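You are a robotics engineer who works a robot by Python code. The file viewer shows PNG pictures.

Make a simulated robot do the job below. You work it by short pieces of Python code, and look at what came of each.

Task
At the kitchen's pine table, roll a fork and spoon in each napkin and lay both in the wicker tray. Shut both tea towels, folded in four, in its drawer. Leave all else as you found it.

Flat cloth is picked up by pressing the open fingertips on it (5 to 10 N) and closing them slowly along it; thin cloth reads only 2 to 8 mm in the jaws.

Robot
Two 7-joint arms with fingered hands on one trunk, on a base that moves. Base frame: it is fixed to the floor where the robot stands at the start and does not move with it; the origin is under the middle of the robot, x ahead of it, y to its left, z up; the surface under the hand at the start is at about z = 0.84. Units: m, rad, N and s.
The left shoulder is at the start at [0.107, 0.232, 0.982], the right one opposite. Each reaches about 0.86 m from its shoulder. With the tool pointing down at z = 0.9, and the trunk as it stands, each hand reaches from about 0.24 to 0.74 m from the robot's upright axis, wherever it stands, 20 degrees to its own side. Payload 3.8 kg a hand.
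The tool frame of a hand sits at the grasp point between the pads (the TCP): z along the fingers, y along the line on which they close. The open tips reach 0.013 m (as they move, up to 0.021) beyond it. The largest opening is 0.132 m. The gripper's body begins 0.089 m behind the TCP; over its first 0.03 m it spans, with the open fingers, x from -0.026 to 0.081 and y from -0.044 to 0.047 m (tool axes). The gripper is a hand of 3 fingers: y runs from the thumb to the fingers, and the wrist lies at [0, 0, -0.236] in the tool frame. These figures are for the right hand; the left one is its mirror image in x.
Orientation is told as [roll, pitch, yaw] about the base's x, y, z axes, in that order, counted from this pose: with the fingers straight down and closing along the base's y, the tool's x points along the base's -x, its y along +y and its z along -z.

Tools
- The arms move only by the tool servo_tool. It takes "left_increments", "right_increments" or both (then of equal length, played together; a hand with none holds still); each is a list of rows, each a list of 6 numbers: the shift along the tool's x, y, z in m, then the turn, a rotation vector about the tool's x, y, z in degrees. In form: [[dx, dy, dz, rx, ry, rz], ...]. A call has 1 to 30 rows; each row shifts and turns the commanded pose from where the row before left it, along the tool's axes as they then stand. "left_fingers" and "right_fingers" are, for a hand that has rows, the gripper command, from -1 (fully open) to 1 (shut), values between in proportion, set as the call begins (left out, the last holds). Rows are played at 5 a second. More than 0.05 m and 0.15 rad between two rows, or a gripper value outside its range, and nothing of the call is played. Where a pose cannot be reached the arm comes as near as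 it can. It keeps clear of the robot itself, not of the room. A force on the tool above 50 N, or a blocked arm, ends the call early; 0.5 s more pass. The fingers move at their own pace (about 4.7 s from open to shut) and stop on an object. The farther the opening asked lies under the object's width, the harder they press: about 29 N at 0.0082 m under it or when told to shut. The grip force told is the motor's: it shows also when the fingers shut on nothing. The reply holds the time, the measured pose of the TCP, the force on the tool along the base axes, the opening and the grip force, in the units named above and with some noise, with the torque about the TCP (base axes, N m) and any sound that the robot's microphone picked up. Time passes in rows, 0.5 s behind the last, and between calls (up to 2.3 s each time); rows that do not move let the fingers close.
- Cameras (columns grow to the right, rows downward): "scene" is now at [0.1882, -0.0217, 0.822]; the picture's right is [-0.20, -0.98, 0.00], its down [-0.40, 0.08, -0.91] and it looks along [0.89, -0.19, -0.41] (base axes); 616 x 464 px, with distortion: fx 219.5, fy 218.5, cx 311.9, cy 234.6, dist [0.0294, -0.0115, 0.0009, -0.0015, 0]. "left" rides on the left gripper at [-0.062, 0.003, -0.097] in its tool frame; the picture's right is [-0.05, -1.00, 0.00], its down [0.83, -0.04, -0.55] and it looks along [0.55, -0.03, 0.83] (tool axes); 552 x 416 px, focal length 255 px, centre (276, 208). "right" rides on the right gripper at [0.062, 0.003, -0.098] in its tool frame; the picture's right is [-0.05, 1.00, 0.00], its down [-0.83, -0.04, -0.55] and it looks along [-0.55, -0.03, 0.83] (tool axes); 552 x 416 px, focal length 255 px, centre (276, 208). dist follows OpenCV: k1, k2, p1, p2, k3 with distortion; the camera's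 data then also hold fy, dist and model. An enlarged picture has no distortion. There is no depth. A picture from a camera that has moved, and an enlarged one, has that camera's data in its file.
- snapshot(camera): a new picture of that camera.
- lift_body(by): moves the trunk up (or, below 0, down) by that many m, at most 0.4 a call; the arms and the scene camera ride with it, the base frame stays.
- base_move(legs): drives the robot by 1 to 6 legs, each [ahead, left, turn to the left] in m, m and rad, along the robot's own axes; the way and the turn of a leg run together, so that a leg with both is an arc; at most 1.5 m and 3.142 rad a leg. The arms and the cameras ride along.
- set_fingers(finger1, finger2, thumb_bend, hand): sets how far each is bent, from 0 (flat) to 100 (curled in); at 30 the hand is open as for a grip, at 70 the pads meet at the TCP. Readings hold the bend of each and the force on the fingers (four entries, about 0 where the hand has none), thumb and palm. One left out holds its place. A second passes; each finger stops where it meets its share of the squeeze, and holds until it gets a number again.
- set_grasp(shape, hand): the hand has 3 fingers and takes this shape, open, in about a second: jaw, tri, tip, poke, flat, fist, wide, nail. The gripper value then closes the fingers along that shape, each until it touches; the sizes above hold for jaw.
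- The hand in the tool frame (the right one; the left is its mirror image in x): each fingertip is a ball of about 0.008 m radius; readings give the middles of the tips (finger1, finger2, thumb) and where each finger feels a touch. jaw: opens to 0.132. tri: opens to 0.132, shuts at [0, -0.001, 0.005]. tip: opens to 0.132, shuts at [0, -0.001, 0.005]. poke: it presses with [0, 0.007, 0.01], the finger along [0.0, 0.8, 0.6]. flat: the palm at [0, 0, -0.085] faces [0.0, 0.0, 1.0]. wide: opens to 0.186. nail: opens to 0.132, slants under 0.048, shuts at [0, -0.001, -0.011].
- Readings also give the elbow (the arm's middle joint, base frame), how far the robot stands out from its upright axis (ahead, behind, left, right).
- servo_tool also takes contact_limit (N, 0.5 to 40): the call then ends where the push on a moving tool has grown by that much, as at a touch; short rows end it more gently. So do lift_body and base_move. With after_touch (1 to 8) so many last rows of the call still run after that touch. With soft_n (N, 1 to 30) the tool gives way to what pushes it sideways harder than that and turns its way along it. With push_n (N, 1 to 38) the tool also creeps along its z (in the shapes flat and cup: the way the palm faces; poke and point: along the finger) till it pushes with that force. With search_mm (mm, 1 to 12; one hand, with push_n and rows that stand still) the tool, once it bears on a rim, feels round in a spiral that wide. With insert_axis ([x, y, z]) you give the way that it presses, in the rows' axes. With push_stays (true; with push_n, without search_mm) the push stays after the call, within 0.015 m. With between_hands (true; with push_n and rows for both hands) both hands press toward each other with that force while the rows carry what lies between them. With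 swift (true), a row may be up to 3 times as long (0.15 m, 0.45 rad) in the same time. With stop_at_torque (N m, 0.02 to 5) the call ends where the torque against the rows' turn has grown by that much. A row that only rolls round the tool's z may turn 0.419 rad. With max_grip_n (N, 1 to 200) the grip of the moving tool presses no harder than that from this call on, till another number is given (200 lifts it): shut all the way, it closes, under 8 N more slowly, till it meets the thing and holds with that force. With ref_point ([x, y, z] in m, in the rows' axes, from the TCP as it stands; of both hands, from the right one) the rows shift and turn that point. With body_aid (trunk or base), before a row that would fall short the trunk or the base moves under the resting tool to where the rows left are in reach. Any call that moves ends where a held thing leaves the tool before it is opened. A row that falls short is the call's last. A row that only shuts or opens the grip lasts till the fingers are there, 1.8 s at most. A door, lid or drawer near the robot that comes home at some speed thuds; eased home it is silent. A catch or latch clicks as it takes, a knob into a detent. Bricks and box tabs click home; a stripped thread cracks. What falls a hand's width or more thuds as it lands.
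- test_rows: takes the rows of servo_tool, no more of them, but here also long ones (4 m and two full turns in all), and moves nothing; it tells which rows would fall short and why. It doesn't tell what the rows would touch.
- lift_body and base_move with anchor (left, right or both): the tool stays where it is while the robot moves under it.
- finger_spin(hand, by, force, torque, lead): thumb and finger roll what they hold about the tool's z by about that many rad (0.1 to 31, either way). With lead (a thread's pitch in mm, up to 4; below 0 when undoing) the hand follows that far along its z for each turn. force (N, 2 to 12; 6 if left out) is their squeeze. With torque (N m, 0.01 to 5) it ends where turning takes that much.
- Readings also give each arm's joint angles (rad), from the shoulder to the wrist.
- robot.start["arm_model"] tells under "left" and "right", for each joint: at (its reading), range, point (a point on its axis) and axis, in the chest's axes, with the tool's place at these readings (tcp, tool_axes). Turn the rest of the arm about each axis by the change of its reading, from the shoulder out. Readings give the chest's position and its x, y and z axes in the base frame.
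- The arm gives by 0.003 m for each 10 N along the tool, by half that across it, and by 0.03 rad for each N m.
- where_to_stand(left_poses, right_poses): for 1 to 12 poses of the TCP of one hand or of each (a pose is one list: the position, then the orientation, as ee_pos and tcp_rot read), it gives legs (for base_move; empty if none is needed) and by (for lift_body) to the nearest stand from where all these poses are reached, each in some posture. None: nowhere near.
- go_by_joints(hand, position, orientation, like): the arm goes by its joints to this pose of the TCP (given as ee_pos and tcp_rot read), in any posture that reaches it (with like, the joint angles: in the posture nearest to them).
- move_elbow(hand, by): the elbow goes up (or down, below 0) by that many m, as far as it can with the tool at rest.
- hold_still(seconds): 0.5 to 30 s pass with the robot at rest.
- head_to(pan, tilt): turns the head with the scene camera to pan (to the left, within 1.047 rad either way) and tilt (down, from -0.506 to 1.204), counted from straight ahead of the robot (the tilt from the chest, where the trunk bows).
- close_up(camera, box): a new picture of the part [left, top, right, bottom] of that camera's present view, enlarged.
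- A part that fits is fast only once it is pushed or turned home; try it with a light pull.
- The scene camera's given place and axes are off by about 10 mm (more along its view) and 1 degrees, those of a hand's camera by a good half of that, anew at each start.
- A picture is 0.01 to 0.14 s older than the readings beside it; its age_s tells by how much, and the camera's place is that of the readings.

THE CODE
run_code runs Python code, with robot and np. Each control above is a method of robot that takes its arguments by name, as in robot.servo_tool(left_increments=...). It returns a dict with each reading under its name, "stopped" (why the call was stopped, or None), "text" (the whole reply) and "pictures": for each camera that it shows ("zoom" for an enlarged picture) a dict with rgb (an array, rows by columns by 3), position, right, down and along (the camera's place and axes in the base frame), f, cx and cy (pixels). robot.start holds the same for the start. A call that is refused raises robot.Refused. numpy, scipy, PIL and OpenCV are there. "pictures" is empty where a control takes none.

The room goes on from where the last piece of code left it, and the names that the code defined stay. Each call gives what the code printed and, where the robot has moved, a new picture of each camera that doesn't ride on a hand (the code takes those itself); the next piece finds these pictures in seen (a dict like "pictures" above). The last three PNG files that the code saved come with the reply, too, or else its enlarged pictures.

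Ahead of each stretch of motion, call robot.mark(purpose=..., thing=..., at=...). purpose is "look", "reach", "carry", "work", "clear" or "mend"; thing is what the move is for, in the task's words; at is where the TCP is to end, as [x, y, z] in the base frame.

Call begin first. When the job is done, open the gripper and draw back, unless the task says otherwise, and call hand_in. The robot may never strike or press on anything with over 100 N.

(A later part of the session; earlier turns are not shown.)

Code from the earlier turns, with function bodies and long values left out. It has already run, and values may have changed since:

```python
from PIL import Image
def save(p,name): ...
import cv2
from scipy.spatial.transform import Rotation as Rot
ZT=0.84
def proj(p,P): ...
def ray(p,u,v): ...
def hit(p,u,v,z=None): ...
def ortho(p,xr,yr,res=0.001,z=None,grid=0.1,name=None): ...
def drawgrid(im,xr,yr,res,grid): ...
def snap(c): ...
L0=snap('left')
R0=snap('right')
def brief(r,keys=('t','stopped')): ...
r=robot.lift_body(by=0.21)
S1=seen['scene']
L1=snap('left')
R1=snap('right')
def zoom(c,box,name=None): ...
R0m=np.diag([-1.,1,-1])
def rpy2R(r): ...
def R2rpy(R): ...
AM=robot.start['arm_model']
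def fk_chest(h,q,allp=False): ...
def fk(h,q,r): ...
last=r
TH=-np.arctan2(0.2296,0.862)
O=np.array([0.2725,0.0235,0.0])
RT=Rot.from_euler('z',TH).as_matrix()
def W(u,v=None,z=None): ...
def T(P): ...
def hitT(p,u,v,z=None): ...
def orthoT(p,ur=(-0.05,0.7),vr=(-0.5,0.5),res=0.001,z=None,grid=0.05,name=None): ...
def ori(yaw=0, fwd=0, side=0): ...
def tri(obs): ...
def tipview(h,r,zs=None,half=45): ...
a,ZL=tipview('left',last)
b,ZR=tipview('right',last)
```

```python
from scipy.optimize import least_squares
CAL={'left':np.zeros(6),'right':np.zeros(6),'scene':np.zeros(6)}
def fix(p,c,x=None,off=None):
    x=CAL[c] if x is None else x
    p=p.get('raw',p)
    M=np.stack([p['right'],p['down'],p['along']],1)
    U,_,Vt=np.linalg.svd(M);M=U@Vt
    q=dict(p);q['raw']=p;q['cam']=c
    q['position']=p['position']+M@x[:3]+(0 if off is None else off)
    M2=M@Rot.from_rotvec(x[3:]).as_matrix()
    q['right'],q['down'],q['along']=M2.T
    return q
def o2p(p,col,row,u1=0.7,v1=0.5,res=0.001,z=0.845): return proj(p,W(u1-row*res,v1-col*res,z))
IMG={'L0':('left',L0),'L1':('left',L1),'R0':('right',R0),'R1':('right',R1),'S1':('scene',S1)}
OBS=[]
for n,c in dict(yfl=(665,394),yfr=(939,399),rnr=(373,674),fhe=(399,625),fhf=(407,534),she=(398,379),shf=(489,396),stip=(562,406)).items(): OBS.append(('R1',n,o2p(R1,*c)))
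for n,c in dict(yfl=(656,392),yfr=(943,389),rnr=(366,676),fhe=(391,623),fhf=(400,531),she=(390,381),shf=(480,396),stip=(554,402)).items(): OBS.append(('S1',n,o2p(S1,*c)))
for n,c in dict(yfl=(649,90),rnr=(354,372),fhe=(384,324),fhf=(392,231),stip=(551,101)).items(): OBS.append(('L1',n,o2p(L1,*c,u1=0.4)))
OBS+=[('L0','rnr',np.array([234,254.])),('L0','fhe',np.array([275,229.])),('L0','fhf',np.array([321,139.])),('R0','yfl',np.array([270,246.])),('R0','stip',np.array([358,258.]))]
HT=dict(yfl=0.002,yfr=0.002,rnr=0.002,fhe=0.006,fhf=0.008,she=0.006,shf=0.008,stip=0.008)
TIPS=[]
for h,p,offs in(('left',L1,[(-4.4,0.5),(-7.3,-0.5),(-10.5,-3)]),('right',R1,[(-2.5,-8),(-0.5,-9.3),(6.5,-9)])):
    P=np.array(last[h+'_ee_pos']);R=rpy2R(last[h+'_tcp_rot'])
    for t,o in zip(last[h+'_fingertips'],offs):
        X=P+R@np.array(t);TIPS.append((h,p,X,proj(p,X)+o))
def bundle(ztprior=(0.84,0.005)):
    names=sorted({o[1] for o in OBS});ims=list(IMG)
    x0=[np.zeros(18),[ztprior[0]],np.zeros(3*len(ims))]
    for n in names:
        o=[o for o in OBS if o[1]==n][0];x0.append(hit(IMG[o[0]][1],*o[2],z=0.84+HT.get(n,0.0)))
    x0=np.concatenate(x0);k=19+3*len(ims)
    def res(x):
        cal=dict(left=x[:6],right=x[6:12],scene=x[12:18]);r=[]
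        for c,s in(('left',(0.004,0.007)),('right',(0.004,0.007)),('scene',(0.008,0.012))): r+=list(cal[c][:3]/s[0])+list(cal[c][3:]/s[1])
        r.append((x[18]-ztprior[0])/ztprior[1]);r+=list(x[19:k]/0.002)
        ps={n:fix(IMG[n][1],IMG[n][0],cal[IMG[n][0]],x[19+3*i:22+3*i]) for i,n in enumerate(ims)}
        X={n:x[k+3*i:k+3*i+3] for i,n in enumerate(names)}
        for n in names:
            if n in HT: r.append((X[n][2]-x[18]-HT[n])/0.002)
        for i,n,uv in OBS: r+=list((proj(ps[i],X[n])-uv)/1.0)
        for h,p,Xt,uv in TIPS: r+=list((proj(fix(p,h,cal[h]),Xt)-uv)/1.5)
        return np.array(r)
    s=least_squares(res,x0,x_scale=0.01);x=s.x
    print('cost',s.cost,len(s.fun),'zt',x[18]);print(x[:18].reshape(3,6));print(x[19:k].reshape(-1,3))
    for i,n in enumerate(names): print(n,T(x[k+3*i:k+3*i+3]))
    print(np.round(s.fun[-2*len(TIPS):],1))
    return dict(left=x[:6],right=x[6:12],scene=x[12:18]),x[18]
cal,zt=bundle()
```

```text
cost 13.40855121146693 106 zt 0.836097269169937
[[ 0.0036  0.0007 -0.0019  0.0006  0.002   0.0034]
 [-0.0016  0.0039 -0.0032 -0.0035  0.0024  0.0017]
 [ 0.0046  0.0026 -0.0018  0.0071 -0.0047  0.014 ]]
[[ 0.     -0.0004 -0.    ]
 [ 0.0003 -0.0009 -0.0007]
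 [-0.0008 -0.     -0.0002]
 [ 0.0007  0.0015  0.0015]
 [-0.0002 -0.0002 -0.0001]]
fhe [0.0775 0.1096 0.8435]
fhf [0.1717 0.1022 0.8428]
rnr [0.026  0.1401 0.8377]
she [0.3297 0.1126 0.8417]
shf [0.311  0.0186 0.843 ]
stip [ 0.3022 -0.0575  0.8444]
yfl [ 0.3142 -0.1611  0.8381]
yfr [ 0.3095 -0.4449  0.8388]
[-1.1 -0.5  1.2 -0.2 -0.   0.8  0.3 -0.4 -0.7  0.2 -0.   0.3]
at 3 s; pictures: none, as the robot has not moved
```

```python
from scipy.interpolate import PchipInterpolator, CubicSpline
from scipy.spatial.transform import Slerp
CAL.update(cal); ZT=0.838
def snap(c): return fix(robot.snapshot(camera=c)['pictures'][c],c)
def zoom(c,box,name=None):
    p=fix(robot.close_up(camera=c,box=[int(b) for b in box])['pictures']['zoom'],c)
    if name: save(p,name)
    return p
def pose(h,r=None):
    r=last if r is None else r
    return T(r[h+'_ee_pos']),rpy2R(r[h+'_tcp_rot'])
def gv(w): return float(np.clip(1-2*w/0.132,-1,1))
def tipsT(h,r=None):
    P,R=pose(h,r);r=last if r is None else r
    return T(W(P)+np.array(r[h+'_fingertips'])@R.T)
def show(r=None,hs=('left','right'),tips=False):
    r=last if r is None else r
    print('t',r['t'],'stopped:',r['stopped'],'| base',T(list(r['robot x, y, heading'][:2])+[0])[:2],round(np.degrees(r['robot x, y, heading'][2]-TH),1),'chest z',r['chest position'][2])
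    for h in hs:
        P,R=pose(h,r);Rt=RT.T@R
        print(' ',h,P,'z',np.round(Rt[:,2],2),'yaw',round(np.degrees(np.arctan2(-Rt[0,1],Rt[1,1])),1),'F',np.round(np.array(r[h+'_ft_force'])@RT,1),'w',r[h+'_width'],'g',r[h+'_finger_force'],'q',np.round(r[h+'_joint angles'],2))
        if tips: print('    tips',np.round(tipsT(h,r),4).tolist(),r[h+'_finger forces'])
    ex=[l for l in r['text'].split('\n') if not any(l.startswith(k) for k in('t:','left_','right_','trunk travel','robot x','stands out','chest ','head pan'))]
    if ex: print('  ',ex)
def curve(h,wps,start=None):
    P,R=pose(h) if start is None else start
    Ps=[P];Rs=[R]
    for w in wps:
        if isinstance(w,tuple) and len(w)==2: p,Rw=w
        else: p,Rw=w,None
        Ps.append(np.array(p,float) if p is not None else Ps[-1]);Rs.append(Rs[-1] if Rw is None else Rw)
    return np.array(Ps),Rot.from_matrix(np.array(Rs))
def plan(left=None,right=None,speed=0.16,wspeed=0.62,n=None,hold=0,pre=0,ease=True,lin=False):
    cs={h:curve(h,w) for h,w in(('left',left),('right',right)) if w is not None}
    def segs(c):
        Ps,Rs=c
        return np.maximum(np.maximum(np.linalg.norm(np.diff(Ps,axis=0),axis=1)/speed,(Rs[:-1].inv()*Rs[1:]).magnitude()/wspeed),1e-3)
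    S={h:segs(c) for h,c in cs.items()}
    if len(cs)==2 and len(S['left'])==len(S['right']):
        m=np.maximum(S['left'],S['right']);S={h:m for h in S}
    tot=max(s.sum() for s in S.values())
    N=n or max(1,int(np.ceil(tot*5))+(2 if ease and tot>0.3 else 0))
    while True:
        w=np.ones(N)
        if ease and N>=5: w[[0,-1]]=0.35;w[[1,-2]]=0.75
        s=np.r_[0,np.cumsum(w)]/w.sum();out={};ok=True
        for h,(Ps,Rs) in cs.items():
            k=np.r_[0,np.cumsum(S[h])]/S[h].sum();k[-1]=1;s=np.clip(s,0,1)
            pp=np.stack([np.interp(s,k,Ps[:,i]) for i in range(3)],1) if lin else PchipInterpolator(k,Ps)(s)
            rr=Slerp(k,Rs)(s);pw=W(pp)
            rows=[np.r_[rr[i].inv().apply(pw[i+1]-pw[i]),(rr[i].inv()*rr[i+1]).as_rotvec(degrees=True)] for i in range(N)]
            a=np.array(rows)
            if np.linalg.norm(a[:,:3],axis=1).max()>0.049 or np.linalg.norm(a[:,3:],axis=1).max()>8.5: ok=False
            out[h+'_increments']=[[0.]*6]*pre+a.tolist()+[[0.]*6]*hold
        if ok: return out
        N+=1
PK=('speed','wspeed','n','hold','pre','ease','lin')
def mv(left=None,right=None,lw=None,rw=None,quiet=False,tips=False,**kw):
    global last
    rows=plan(left,right,**{k:kw.pop(k) for k in PK if k in kw})
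    N=len(next(iter(rows.values())))
    for i in range(0,N,30):
        a={k:v[i:i+30] for k,v in rows.items()}
        if lw is not None: a['left_fingers']=gv(lw)
        if rw is not None: a['right_fingers']=gv(rw)
        last=robot.servo_tool(**a,**kw)
        if last['stopped']: break
    if not quiet: show(hs=[h for h,w in(('left',left),('right',right)) if w is not None],tips=tips)
    return last
def test(left=None,right=None,**kw):
    rows=plan(left,right,**kw)
    r=robot.test_rows(**{k:v[:30] for k,v in rows.items()});print(len(next(iter(rows.values()))),r['text'])
def do(f,quiet=False,**kw):
    global last
    last=getattr(robot,f)(**kw)
    if not quiet: show()
    return last
def mark(p,t,at): robot.mark(purpose=p,thing=t,at=[round(float(x),3) for x in W(at)])
def stand(left=None,right=None):
    a={}
    for h,ps in(('left',left),('right',right)):
        if ps: a[h+'_poses']=[list(W(p))+list(R2rpy(R)) for p,R in ps]
    print(robot.where_to_stand(**a)['text'])
test(left=[([0.149,0.104,0.84],ori(-4.5))],right=[([0.3155,0.042,0.84],ori(78.8))])
stand(left=[([0.149,0.104,0.84],ori(-4.5))],right=[([0.3155,0.042,0.84],ori(78.8))])
stand(left=[([0.575,0.22,0.84],ori(90))])
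```

```text
16 every row is in reach
left fingertips at the last pose, as now bent (base frame): [[0.478, 0.15, 0.837], [0.455, 0.158, 0.837], [0.417, 0.013, 0.838]]
right fingertips at the last pose, as now bent (base frame): [[0.516, 0.005, 0.837], [0.526, 0.026, 0.837], [0.655, -0.05, 0.839]]
legs: [[0.075, 0.0, 0.0]]
by: -0.1
legs: [[0.15, 0.15, 0.0], [0.0, 0.0, -1.047]]
by: -0.1
at 3 s; pictures: scene
```

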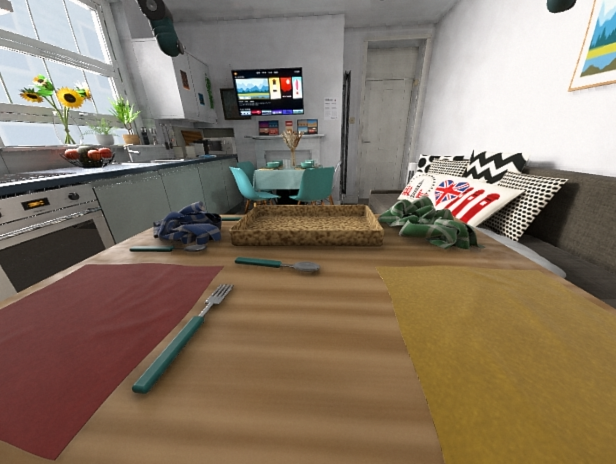

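```python
mark('reach','fork and spoon',[0.149,0.104,0.885])
do('lift_body',by=-0.07,quiet=True)
do('set_grasp',shape='nail',hand='left',quiet=True)
do('set_grasp',shape='nail',hand='right',quiet=True)
mv(left=[([0.149,0.104,0.885],ori(-4.5))],right=[([0.3155,0.042,0.885],ori(78.8))],lw=0.032,rw=0.032,tips=True)
def overlay(p,pts,name=None,col=(255,0,0),im=None):
    im=p['rgb'].copy() if im is None else im
    for X in pts:
        uv=proj(p,W(X))
        if np.all(np.isfinite(uv)): cv2.drawMarker(im,tuple(int(round(a)) for a in uv),col,cv2.MARKER_CROSS,9,1)
    if name: Image.fromarray(im).save(name)
    return im
L2=snap('left');R2=snap('right')
Image.fromarray(np.hstack([overlay(L2,[[0.149,0.104,0.846]]),overlay(R2,[[0.3155,0.042,0.846]])])).save('a.png')
Image.fromarray(np.hstack([orthoT(L2,(0.0,0.3),(-0.05,0.25),0.0005,z=0.846,grid=0.02),orthoT(R2,(0.17,0.47),(-0.1,0.2),0.0005,z=0.846,grid=0.02)])).save('b.png')
```

```text
t 9.3 stopped: None | base [-0.2594 -0.0889] 14.9 chest z 1.1077
  left [0.1492 0.1037 0.8848] z [ 0. -0. -1.] yaw -4.7 F [0.  0.2 0.1] w 0.0331 g 0.1 q [ 1.78  0.93 -1.21  1.96 -1.56  1.59 -0.49]
    tips [[0.1637, 0.1266, 0.8951], [0.1383, 0.129, 0.8958], [0.1472, 0.0784, 0.8968]] [0.0, 0.0, 0.0, 0.1, 0.0, 0.1]
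  right [0.3162 0.042  0.885 ] z [-0. -0. -1.] yaw 78.9 F [-0.1  0.2  0.1] w 0.0321 g 0.0 q [ 1.91  0.55 -1.25  1.13  1.55 -1.6  -1.7 ]
    tips [[0.2905, 0.0347, 0.8962], [0.2946, 0.0585, 0.8967], [0.3407, 0.0372, 0.8971]] [0.0, 0.0, 0.0, 0.0, 0.0, 0.1]
   ["left joints allow a turn about the tool's z of: [2.443, -3.491]", "right joints allow a turn about the tool's z of: [4.712, -1.222]"]
at 9 s; pictures: scene, a.png, b.png
```

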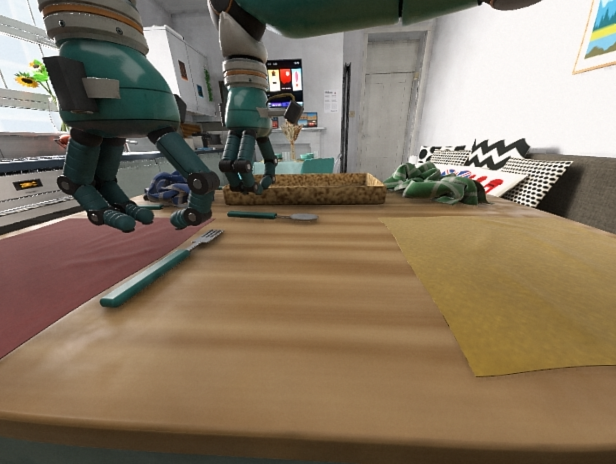

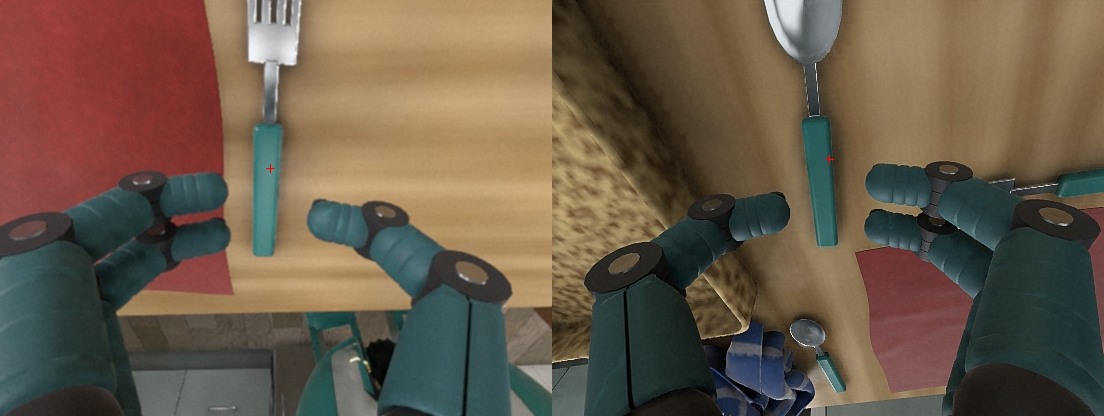

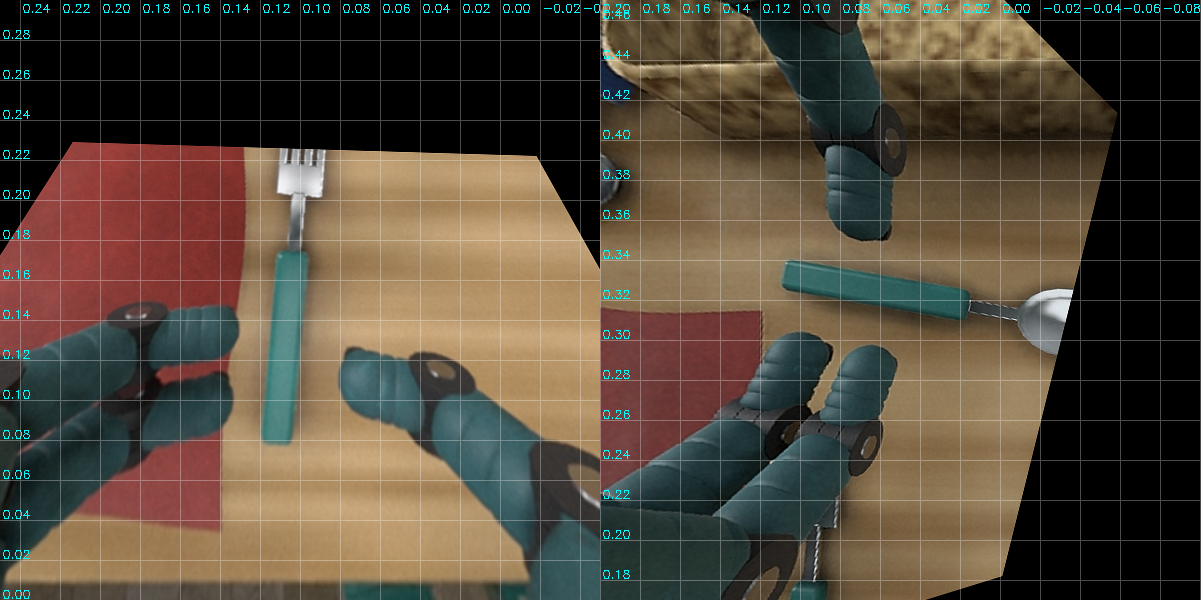

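```python
mark('reach','fork and spoon',[0.150,0.1055,0.836])
mv(left=[([0.150,0.1055,0.852],ori(-4.5))],right=[([0.321,0.040,0.852],ori(80.5))],lw=0.026,rw=0.026,speed=0.08)
mv(left=[[0.150,0.1055,0.826]],speed=0.02,contact_limit=2.5,ease=False,tips=True)
mv(right=[[0.321,0.040,0.826]],speed=0.02,contact_limit=2.5,ease=False,tips=True)
L3=snap('left');R3=snap('right')
Image.fromarray(np.hstack([L3['rgb'],R3['rgb']])).save('a.png')
```

```text
t 10.8 stopped: None | base [-0.2594 -0.0889] 14.9 chest z 1.1076
  left [0.1496 0.1049 0.852 ] z [ 0. -0. -1.] yaw -4.6 F [ 0.4  0.1 -0.2] w 0.0251 g 0.0 q [ 1.73  0.92 -1.24  1.95 -1.63  1.54 -0.5 ]
  right [0.3215 0.0398 0.8521] z [ 0.  0. -1.] yaw 80.1 F [-0.1  0.2 -0.1] w 0.0243 g 0.0 q [ 1.87  0.53 -1.29  1.1   1.53 -1.54 -1.74]
   ["left joints allow a turn about the tool's z of: [2.443, -3.491]", "right joints allow a turn about the tool's z of: [4.712, -1.222]"]
t 12.4 stopped: stopped in row 6 (left hand): the force on the tool changed by as much as was asked; the commanded pose now lies on the row's line, as far along as the tool got | base [-0.2594 -0.0889] 14.9 chest z 1.1075
  left [0.1496 0.1054 0.8387] z [ 0. -0. -1.] yaw -4.6 F [ 0.  -0.1  0.7] w 0.0251 g 0.1 q [ 1.71  0.91 -1.26  1.95 -1.66  1.53 -0.5 ]
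    tips [[0.1635, 0.1239, 0.8496], [0.1392, 0.1271, 0.8494], [0.1478, 0.0835, 0.8509]] [0.1, 0.6, 0.0, 0.0, 0.2, 0.0]
   ["left joints allow a turn about the tool's z of: [2.443, -3.491]", "stopped in row 6 (left hand): the force on the tool changed by as much as was asked; the commanded pose now lies on the row's line, as far along as the tool got"]
t 14.2 stopped: stopped in row 7 (right hand): the force on the tool changed by as much as was asked; the commanded pose now lies on the row's line, as far along as the tool got | base [-0.2593 -0.0888] 14.9 chest z 1.1075
  right [0.3204 0.0404 0.835 ] z [-0. -0. -1.] yaw 80.1 F [-0.5  0.1  0.9] w 0.0258 g 0.1 q [ 1.84  0.52 -1.3   1.1   1.52 -1.52 -1.74]
    tips [[0.2981, 0.0326, 0.8467], [0.3024, 0.0553, 0.8459], [0.3423, 0.036, 0.8464]] [0.0, 0.0, 0.1, 0.0, 1.1, 0.1]
   ["right joints allow a turn about the tool's z of: [4.712, -1.222]", "stopped in row 7 (right hand): the force on the tool changed by as much as was asked; the commanded pose now lies on the row's line, as far along as the tool got"]
at 14 s; pictures: scene, a.png
```

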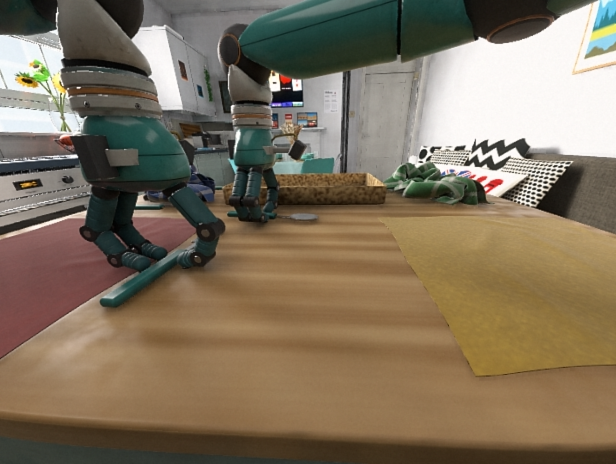

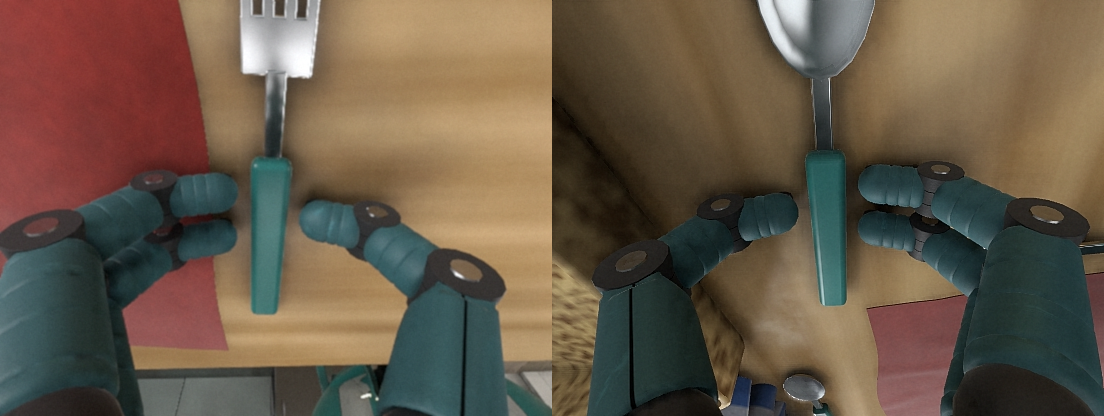

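```python
Z6=[0.]*6
last=robot.servo_tool(left_increments=[Z6]*7,right_increments=[Z6]*7,left_fingers=1,right_fingers=1,max_grip_n=6,push_n=2.5);show(tips=True)
mark('carry','fork and spoon',[0.150,0.1055,0.875])
pl,_=pose('left');pr,_=pose('right')
if last['left_width']>0.006 and last['right_width']>0.006:
    mv(left=[pl+[0,0,0.035]],right=[pr+[0,0,0.04]],speed=0.04,tips=True)
L3=snap('left');R3=snap('right')
Image.fromarray(np.hstack([L3['rgb'],R3['rgb']])).save('a.png')
zoom('scene',[80,170,340,330],'b.png');
```

```text
t 16.6 stopped: None | base [-0.2594 -0.0889] 14.9 chest z 1.1076
  left [0.1497 0.1055 0.8381] z [ 0. -0. -1.] yaw -4.6 F [-0.   0.8  2.5] w 0.0129 g 5.8 q [ 1.71  0.91 -1.26  1.95 -1.66  1.53 -0.5 ]
    tips [[0.1634, 0.117, 0.849], [0.139, 0.1199, 0.849], [0.1489, 0.0894, 0.8498]] [2.9, 3.2, 0.0, 0.0, 4.9, 0.0]
  right [0.3212 0.0402 0.8346] z [ 0.  0. -1.] yaw 80.1 F [-0.5 -0.1  2.4] w 0.0131 g 6.1 q [ 1.84  0.52 -1.29  1.09  1.52 -1.52 -1.74]
    tips [[0.3061, 0.0311, 0.8454], [0.3108, 0.0543, 0.845], [0.3375, 0.0367, 0.8476]] [3.2, 2.7, 0.1, 0.0, 4.8, 0.0]
   ["left joints allow a turn about the tool's z of: [2.443, -3.491]", "right joints allow a turn about the tool's z of: [4.712, -1.222]"]
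t 18.5 stopped: None | base [-0.2594 -0.0889] 14.9 chest z 1.1076
  left [0.1493 0.1054 0.8721] z [ 0. -0. -1.] yaw -4.6 F [ 0.  -0.5 -0.4] w 0.0125 g 6.4 q [ 1.76  0.93 -1.22  1.96 -1.59  1.58 -0.5 ]
    tips [[0.163, 0.1169, 0.883], [0.1386, 0.1198, 0.883], [0.1485, 0.0893, 0.8838]] [2.1, 2.2, 0.0, 0.0, 4.2, 0.0]
  right [0.3219 0.0402 0.8745] z [ 0.  0. -1.] yaw 80.1 F [-0.2  0.  -0.4] w 0.0129 g 5.8 q [ 1.89  0.54 -1.26  1.1   1.54 -1.58 -1.74]
    tips [[0.3068, 0.0311, 0.8853], [0.3116, 0.0543, 0.8849], [0.3382, 0.0366, 0.8875]] [2.0, 1.9, 0.0, 0.1, 4.1, 0.0]
   ["left joints allow a turn about the tool's z of: [2.443, -3.491]", "right joints allow a turn about the tool's z of: [4.712, -1.222]"]
at 19 s; pictures: scene, a.png, b.png
```

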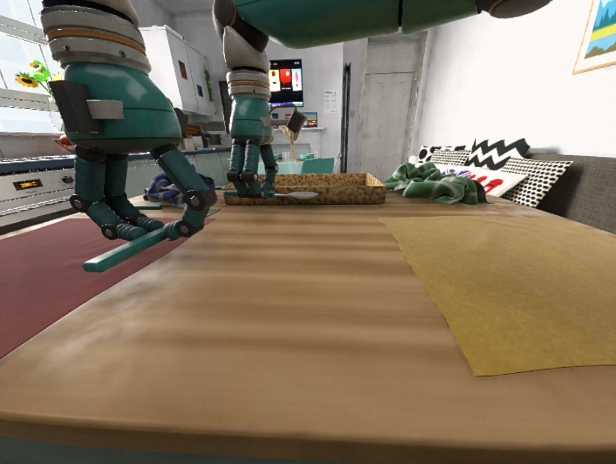

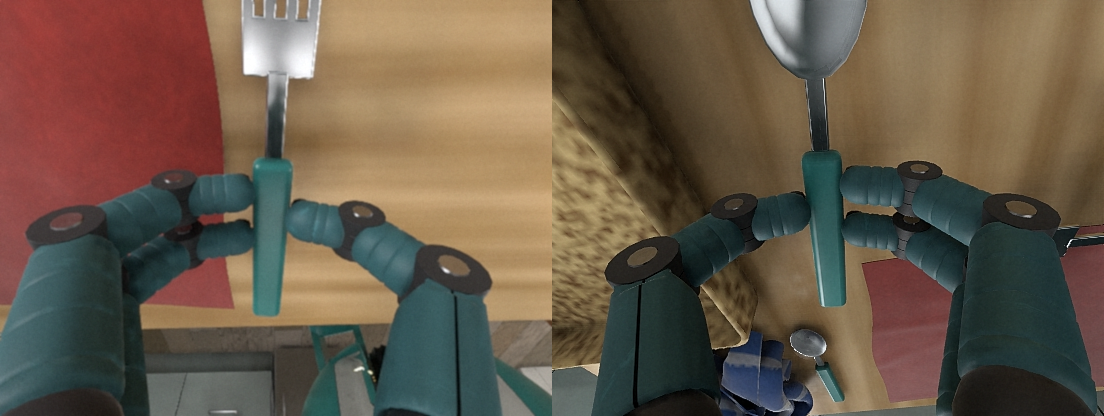

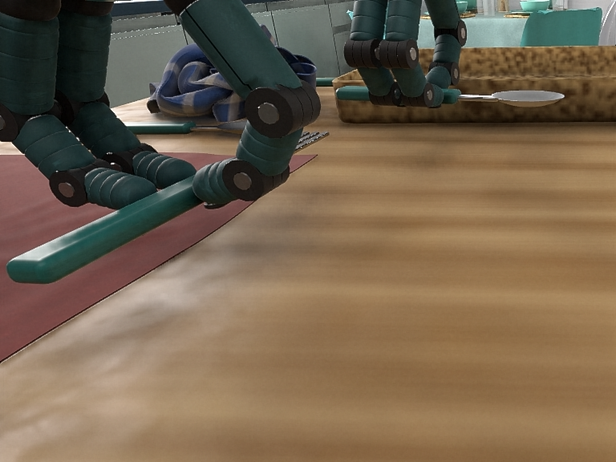

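```python
def baseT(r=None):
    r=last if r is None else r
    x,y,hd=r['robot x, y, heading'];return np.r_[T([x,y,0])[:2],hd-TH]
def leg_to(u,v,hd,frm=None):
    b=baseT() if frm is None else np.array(frm);th=np.radians(hd)-b[2]
    c,s=np.cos(b[2]),np.sin(b[2]);d=np.array([[c,s],[-s,c]])@(np.array([u,v])-b[:2])
    V=np.eye(2) if abs(th)<1e-4 else np.array([[np.sin(th),-(1-np.cos(th))],[1-np.cos(th),np.sin(th)]])/th
    a=np.linalg.solve(V,d);return [float(a[0]),float(a[1]),float(th)]
mark('carry','fork and spoon to the yellow napkin',[0.31,-0.31,0.875])
lg=leg_to(-0.275,-0.285,0);print(lg)
do('base_move',legs=[lg])
L4=snap('left');R4=snap('right');S4=snap('scene')
Image.fromarray(np.hstack([L4['rgb'],R4['rgb']])).save('a.png')
Image.fromarray(np.hstack([orthoT(p,(-0.03,0.42),(-0.5,-0.05),0.001,z=0.839) for p in(L4,R4,S4)])).save('b.png')
```

```text
[-0.04097479907451652, -0.19302212018769616, -0.2593135497230811]
t 21.1 stopped: None | base [-0.272  -0.2849] 0.1 chest z 1.1075
  left [ 0.1715 -0.1976  0.872 ] z [ 0. -0. -1.] yaw -19.5 F [-0.2 -0.1 -0.3] w 0.0123 g 6.1 q [ 1.76  0.93 -1.22  1.96 -1.59  1.58 -0.5 ]
  right [ 0.3209 -0.3051  0.8741] z [ 0.  0. -1.] yaw 65.3 F [-0.1  0.1 -0.4] w 0.0129 g 5.7 q [ 1.89  0.54 -1.26  1.11  1.54 -1.58 -1.74]
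at 21 s; pictures: scene, a.png, b.png
```

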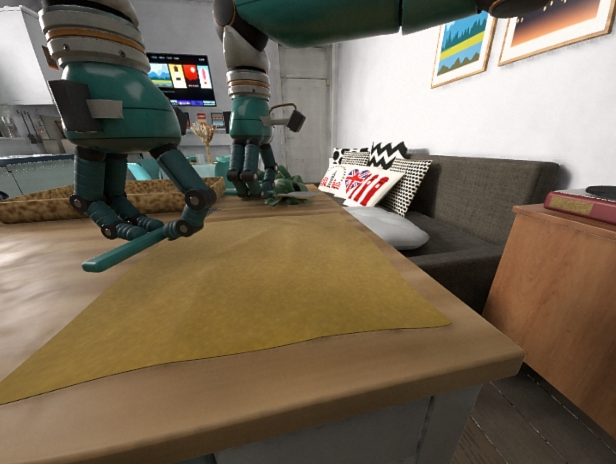

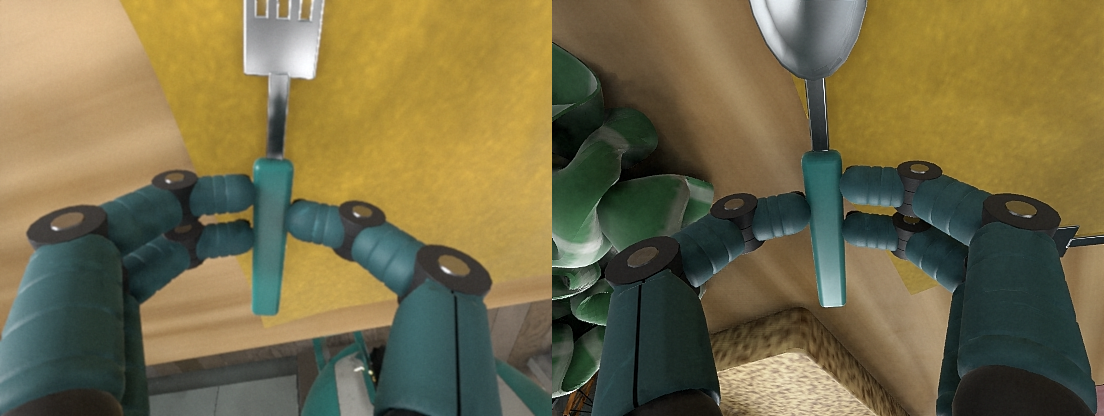

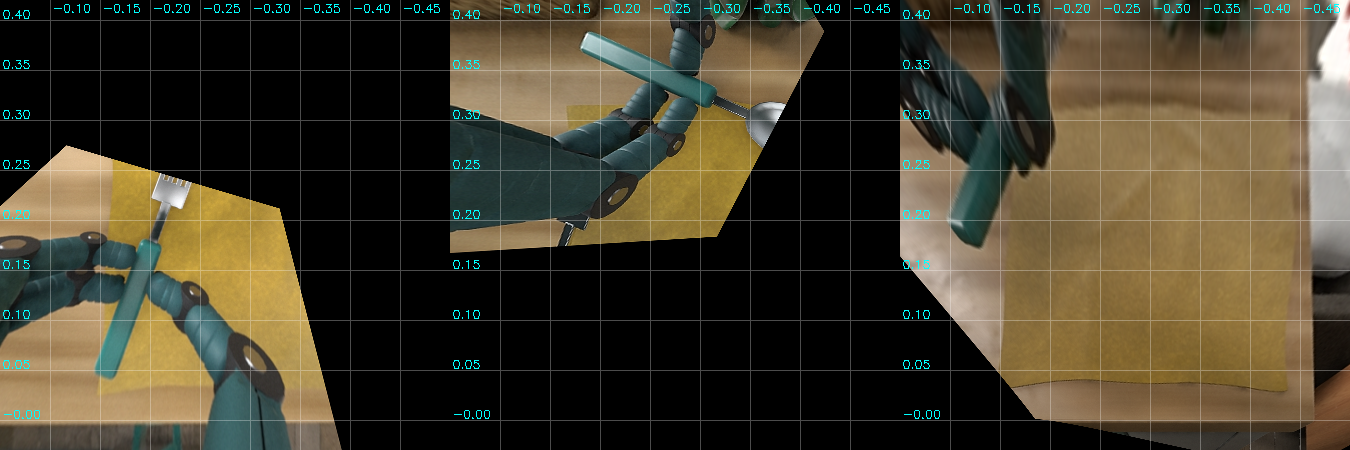

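```python
CU=0.220;CV=-0.284
mark('carry','spoon onto the yellow napkin',[CU,CV,0.838])
mv(left=[([0.19,-0.12,0.885],ori(-50)),([CU,-0.08,0.89],ori(-90))],right=[([0.29,-0.305,0.875],ori(75)),([CU,CV,0.850],ori(90))])
mv(right=[[CU,CV,0.833]],speed=0.02,contact_limit=2.0,ease=False,tips=True)
R4=snap('right');L4=snap('left')
Image.fromarray(np.hstack([L4['rgb'],R4['rgb']])).save('a.png')
```

```text
t 24.0 stopped: None | base [-0.2721 -0.2851] 0.1 chest z 1.1076
  left [ 0.2208 -0.0802  0.89  ] z [ 0. -0. -1.] yaw -90.1 F [-0.3  0.3  0.3] w 0.0123 g 5.9 q [ 1.68  1.19 -1.13  1.87 -1.54  1.58 -2.09]
  right [ 0.2199 -0.2837  0.8504] z [-0.01  0.   -1.  ] yaw 90.0 F [ 0.1  0.  -0.3] w 0.0129 g 5.9 q [ 1.82  0.63 -1.27  1.58  1.51 -1.55 -1.8 ]
   ["left joints allow a turn about the tool's z of: [0.873, -5.061]", "right joints allow a turn about the tool's z of: [4.887, -1.222]"]
t 25.7 stopped: stopped in row 5 (right hand): the force on the tool changed by as much as was asked; the commanded pose now lies on the row's line, as far along as the tool got | base [-0.2721 -0.2851] 0.1 chest z 1.1076
  right [ 0.2198 -0.2836  0.8349] z [ 0.  0. -1.] yaw 90.0 F [-0.  -0.2  0.7] w 0.0129 g 5.8 q [ 1.8   0.62 -1.29  1.58  1.48 -1.53 -1.79]
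    tips [[0.2065, -0.2952, 0.8457], [0.2072, -0.2715, 0.8453], [0.2365, -0.2843, 0.848]] [2.1, 2.0, 0.0, 0.1, 4.3, 0.0]
   ["right joints allow a turn about the tool's z of: [4.887, -1.222]", "stopped in row 5 (right hand): the force on the tool changed by as much as was asked; the commanded pose now lies on the row's line, as far along as the tool got"]
at 26 s; pictures: scene, a.png
```

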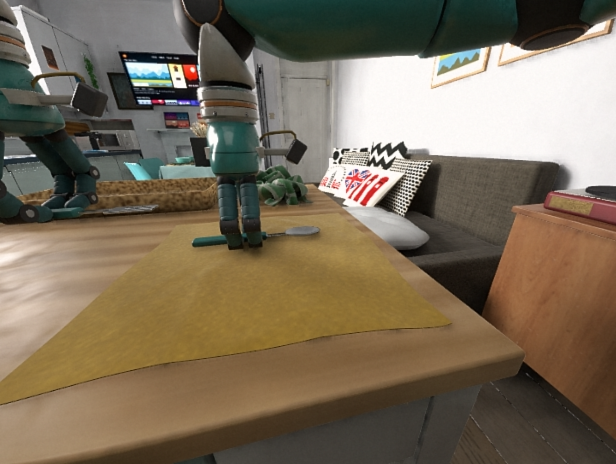

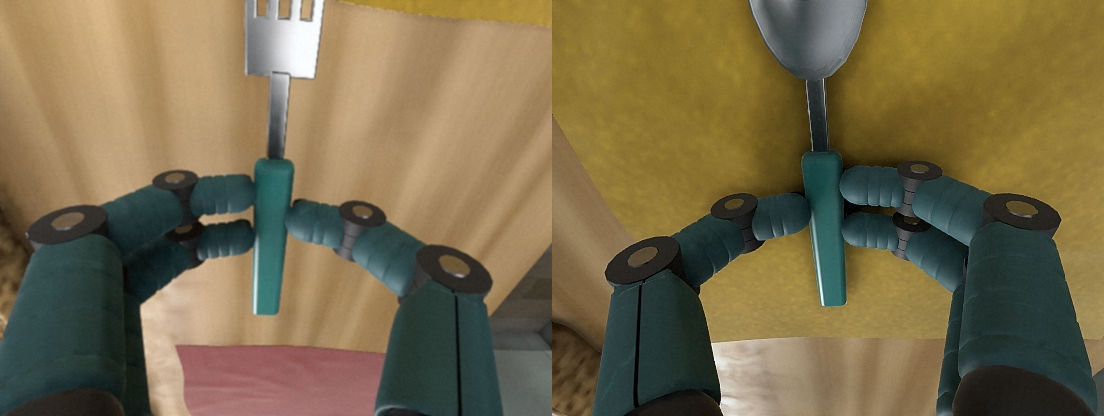

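```python
mark('clear','spoon',[0.28,-0.49,0.90])
mv(right=[[CU,CV,0.8365]],rw=0.027,n=1,hold=3,quiet=True)
mv(right=[[CU,CV,0.865]],speed=0.1,quiet=True)
R4=snap('right')
mark('carry','fork onto the spoon',[CU,CV,0.87])
mv(right=[([0.235,-0.38,0.89],ori(55)),([0.275,-0.49,0.90],ori(0))],left=[[CU,-0.13,0.89],[CU,CV,0.868]])
L4=snap('left')
Image.fromarray(np.hstack([L4['rgb'],R4['rgb']])).save('a.png')
Image.fromarray(np.hstack([orthoT(p,(0.14,0.34),(-0.42,-0.14),0.0005,z=0.847,grid=0.02) for p in(L4,R4)])).save('b.png')
zoom('scene',[150,170,350,290],'c.png');
```

```text
t 30.9 stopped: None | base [-0.2721 -0.2851] 0.1 chest z 1.1078
  left [ 0.2196 -0.2845  0.8685] z [ 0.  0. -1.] yaw -90.0 F [-0.1  0.2 -0.6] w 0.0123 g 6.2 q [ 1.82  0.63 -1.22  1.59 -1.64  1.61 -1.8 ]
  right [ 0.2752 -0.4906  0.8996] z [-0.  0. -1.] yaw -0.1 F [-0.3  0.2 -0.2] w 0.0268 g 0.0 q [ 1.75  1.1  -1.18  1.61  1.61 -1.6  -0.66]
   ["left joints allow a turn about the tool's z of: [1.047, -4.887]", "right joints allow a turn about the tool's z of: [3.665, -2.269]"]
at 31 s; pictures: scene, a.png, b.png, c.png
```

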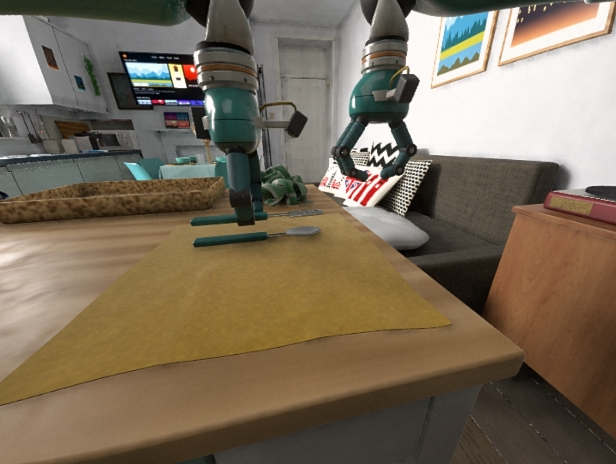

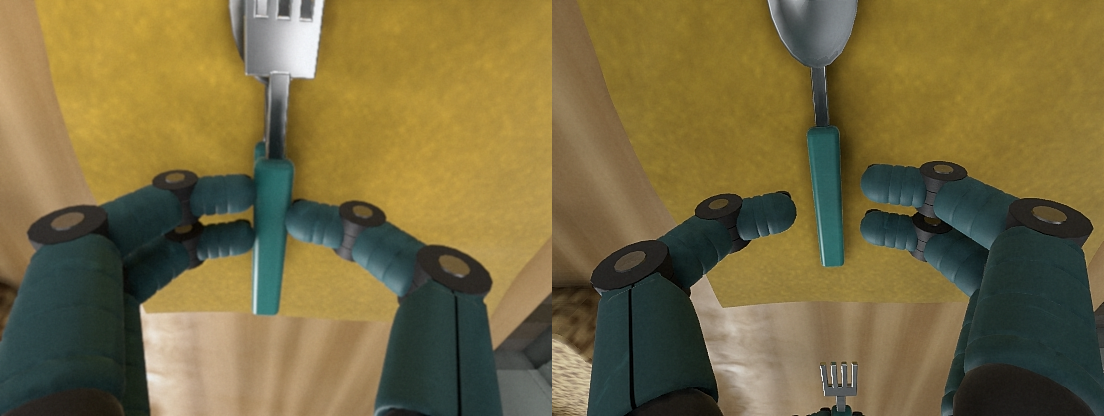

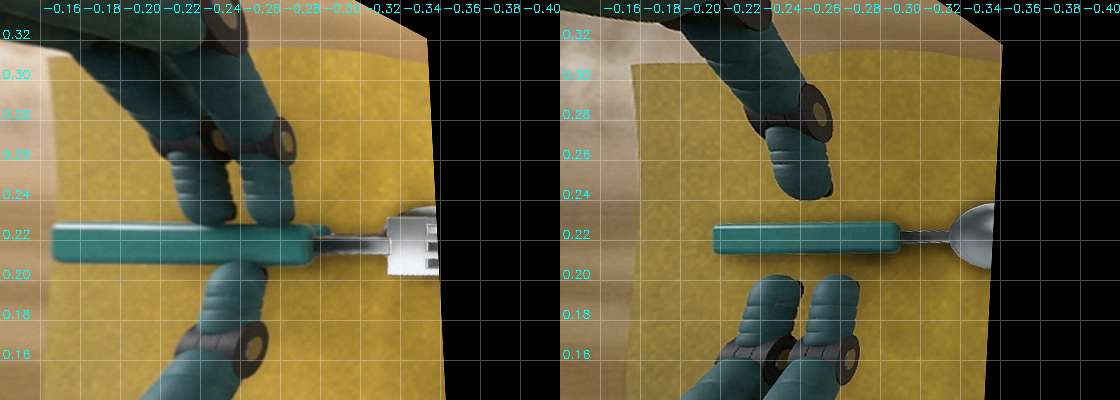

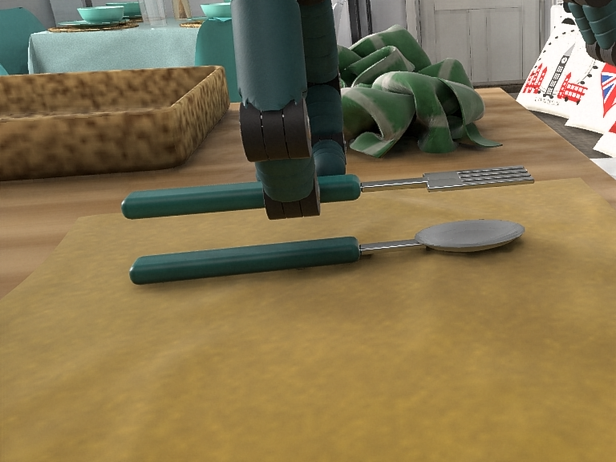

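```python
mark('carry','fork onto the spoon',[0.222,CV,0.847])
mv(left=[[0.222,CV,0.856]],speed=0.06,quiet=True)
mv(left=[[0.222,CV,0.840]],speed=0.015,contact_limit=1.5,ease=False,tips=True)
L4=snap('left');zoom('scene',[170,190,340,270],'c.png');save(L4,'a.png')
```

```text
t 33.2 stopped: stopped in row 5 (left hand): the force on the tool changed by as much as was asked; the commanded pose now lies on the row's line, as far along as the tool got | base [-0.2721 -0.2851] 0.1 chest z 1.1078
  left [ 0.2218 -0.2837  0.847 ] z [ 0. -0. -1.] yaw -90.0 F [-0.2  0.1  0.2] w 0.0125 g 5.9 q [ 1.79  0.62 -1.24  1.58 -1.67  1.58 -1.81]
    tips [[0.2344, -0.2965, 0.8579], [0.2353, -0.2719, 0.8579], [0.2057, -0.2842, 0.8587]] [2.9, 2.4, 0.1, 0.1, 5.4, 0.0]
   ["left joints allow a turn about the tool's z of: [1.047, -4.887]", "stopped in row 5 (left hand): the force on the tool changed by as much as was asked; the commanded pose now lies on the row's line, as far along as the tool got"]
at 33 s; pictures: scene, c.png, a.png
```

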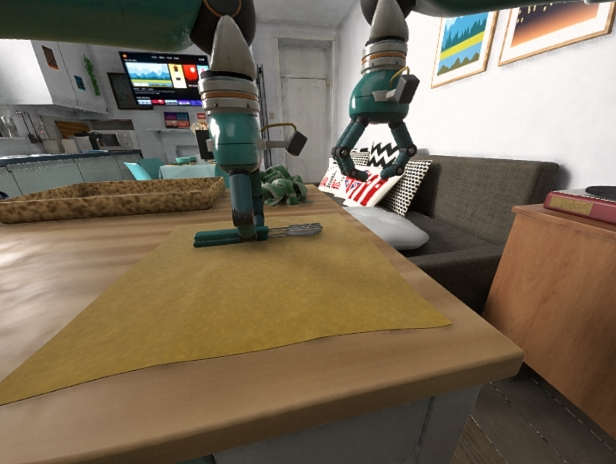

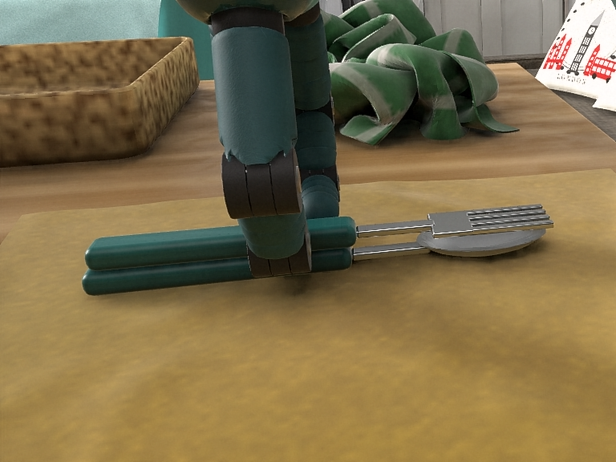

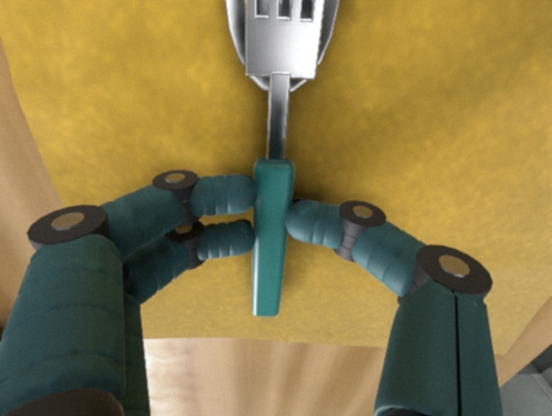

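```python
mark('clear','fork',[0.26,-0.22,0.90])
mv(left=[[0.222,CV,0.8475]],lw=0.03,n=1,hold=3,quiet=True)
mv(left=[[0.222,CV,0.875],([0.255,-0.235,0.895],ori(-55))],quiet=True)
mark('reach','far corners of the yellow napkin',[0.293,-0.197,0.865])
do('set_grasp',shape='jaw',hand='left',quiet=True)
do('set_grasp',shape='jaw',hand='right',quiet=True)
mv(left=[([0.293,-0.197,0.875],ori(0))],right=[([0.290,-0.403,0.875],ori(0))],lw=0.04,rw=0.04,n=15,tips=True,max_grip_n=200)
L4=snap('left');R4=snap('right')
Image.fromarray(np.hstack([L4['rgb'],R4['rgb']])).save('a.png')
Image.fromarray(np.hstack([orthoT(p,(0.14,0.40),(-0.48,-0.12),0.0006,z=0.839,grid=0.02) for p in(L4,R4)])).save('b.png')
```

```text
t 42.2 stopped: None | base [-0.2721 -0.2851] 0.1 chest z 1.1078
  left [ 0.2928 -0.1967  0.8742] z [-0. -0. -1.] yaw -0.1 F [-0.4 -0.2 -0.1] w 0.039 g 0.1 q [ 1.78  0.76 -1.17  1.41 -1.63  1.62 -0.55]
    tips [[0.3044, -0.1684, 0.8687], [0.2808, -0.1686, 0.8686], [0.293, -0.2256, 0.8702]] [0.0, 0.0, 0.0, 0.0, 0.0, 0.0]
  right [ 0.2896 -0.4032  0.8745] z [-0. -0. -1.] yaw 0.1 F [ 0.   0.2 -0.1] w 0.0405 g 0.1 q [ 1.78  0.85 -1.2   1.47  1.54 -1.59 -0.56]
    tips [[0.2777, -0.3751, 0.8691], [0.3021, -0.3756, 0.8697], [0.2893, -0.432, 0.8705]] [0.0, 0.1, 0.0, 0.0, 0.0, 0.1]
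   ["left joints allow a turn about the tool's z of: [2.443, -3.491]", "right joints allow a turn about the tool's z of: [3.491, -2.443]"]
at 42 s; pictures: scene, a.png, b.png
```

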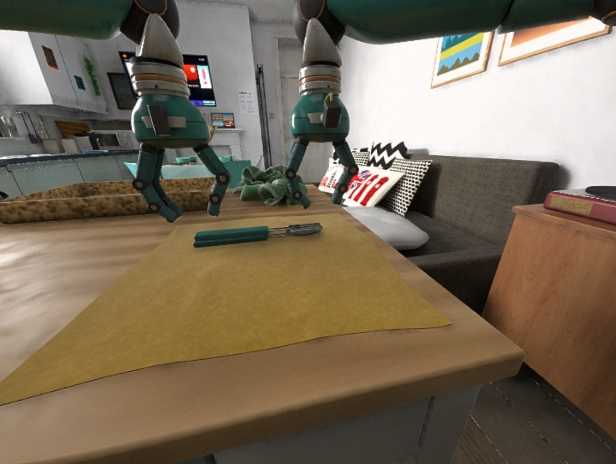

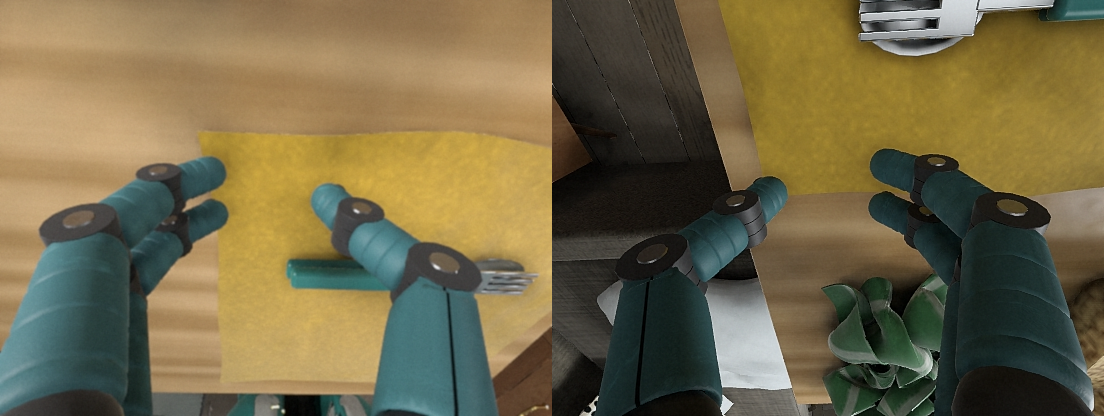

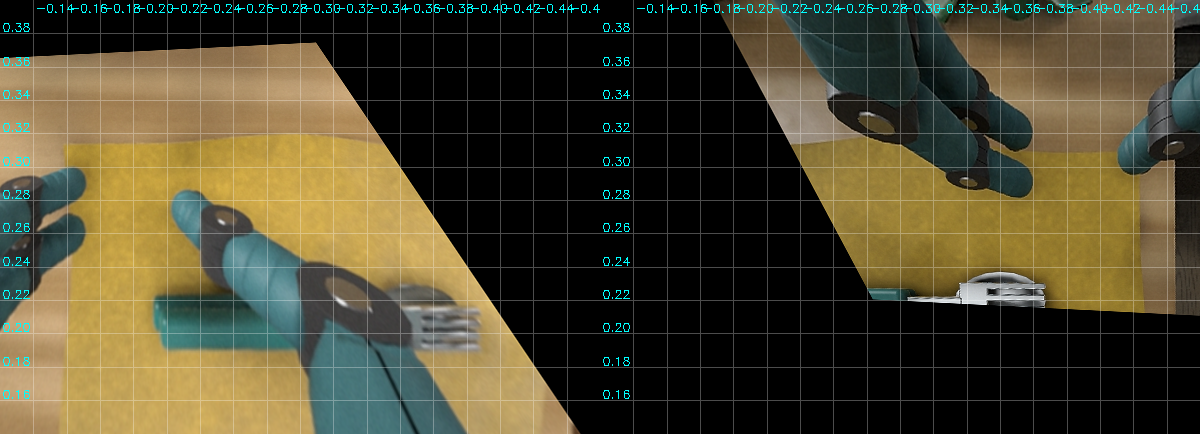

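```python
mark('work','pinch the far corners of the yellow napkin',[0.295,-0.197,0.85])
mv(left=[[0.295,-0.196,0.855]],right=[[0.291,-0.407,0.854]],speed=0.06,quiet=True)
last=robot.servo_tool(left_increments=[Z6]*4,right_increments=[Z6]*4,push_n=7);show(tips=True)
def rowT(h,d):
    _,R=pose(h);return list(R.T@(RT@np.array(d,float)))+[0.,0.,0.]
n=7
last=robot.servo_tool(left_increments=[rowT('left',[0,-0.012/n,0])]*n+[Z6]*3,right_increments=[rowT('right',[0,0.012/n,0])]*n+[Z6]*3,left_fingers=1,right_fingers=1,push_n=7);show(tips=True)
L4=snap('left');R4=snap('right')
Image.fromarray(np.hstack([L4['rgb'],R4['rgb']])).save('a.png')
zoom('scene',[150,170,380,290],'c.png');
```

```text
t 44.5 stopped: None | base [-0.2721 -0.2851] 0.1 chest z 1.108
  left [ 0.2951 -0.1961  0.8563] z [ 0.  0. -1.] yaw -0.2 F [ 0.5 -0.2  7.9] w 0.0403 g 0.1 q [ 1.75  0.75 -1.18  1.4  -1.66  1.6  -0.56]
    tips [[0.3073, -0.1674, 0.8511], [0.2832, -0.168, 0.8507], [0.2954, -0.225, 0.8522]] [0.0, 0.0, 0.0, 0.0, 0.1, 0.0]
  right [ 0.2911 -0.4064  0.8522] z [ 0.  0. -1.] yaw 0.1 F [-0.6 -0.3  8.7] w 0.0403 g 0.0 q [ 1.74  0.84 -1.22  1.46  1.51 -1.56 -0.58]
    tips [[0.2792, -0.3782, 0.8468], [0.3031, -0.3793, 0.8468], [0.2907, -0.4352, 0.8482]] [0.0, 0.1, 0.0, 0.1, 0.0, 0.1]
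   ["left joints allow a turn about the tool's z of: [2.443, -3.491]", "right joints allow a turn about the tool's z of: [3.491, -2.443]"]
t 47.0 stopped: None | base [-0.2721 -0.2851] 0.1 chest z 1.1079
  left [ 0.2948 -0.2095  0.8564] z [ 0.   -0.01 -1.  ] yaw -0.2 F [ 0.  -2.4  6. ] w 0.0 g 28.9 q [ 1.76  0.72 -1.18  1.38 -1.66  1.59 -0.55]
    tips [[0.3068, -0.2083, 0.852], [0.2827, -0.2075, 0.8514], [0.2945, -0.2212, 0.8524]] [0.0, 0.0, 0.0, 0.0, 0.6, 0.0]
  right [ 0.2916 -0.3932  0.8531] z [ 0.    0.01 -1.  ] yaw 0.1 F [-0.5  2.9  7.6] w 0.0 g 29.2 q [ 1.75  0.82 -1.21  1.45  1.51 -1.56 -0.56]
    tips [[0.2797, -0.3852, 0.8484], [0.3034, -0.3863, 0.8478], [0.292, -0.3971, 0.8495]] [0.0, 0.1, 0.1, 0.0, 0.0, 0.1]
   ["left joints allow a turn about the tool's z of: [2.443, -3.491]", "right joints allow a turn about the tool's z of: [3.491, -2.443]"]
at 47 s; pictures: scene, a.png, c.png
```

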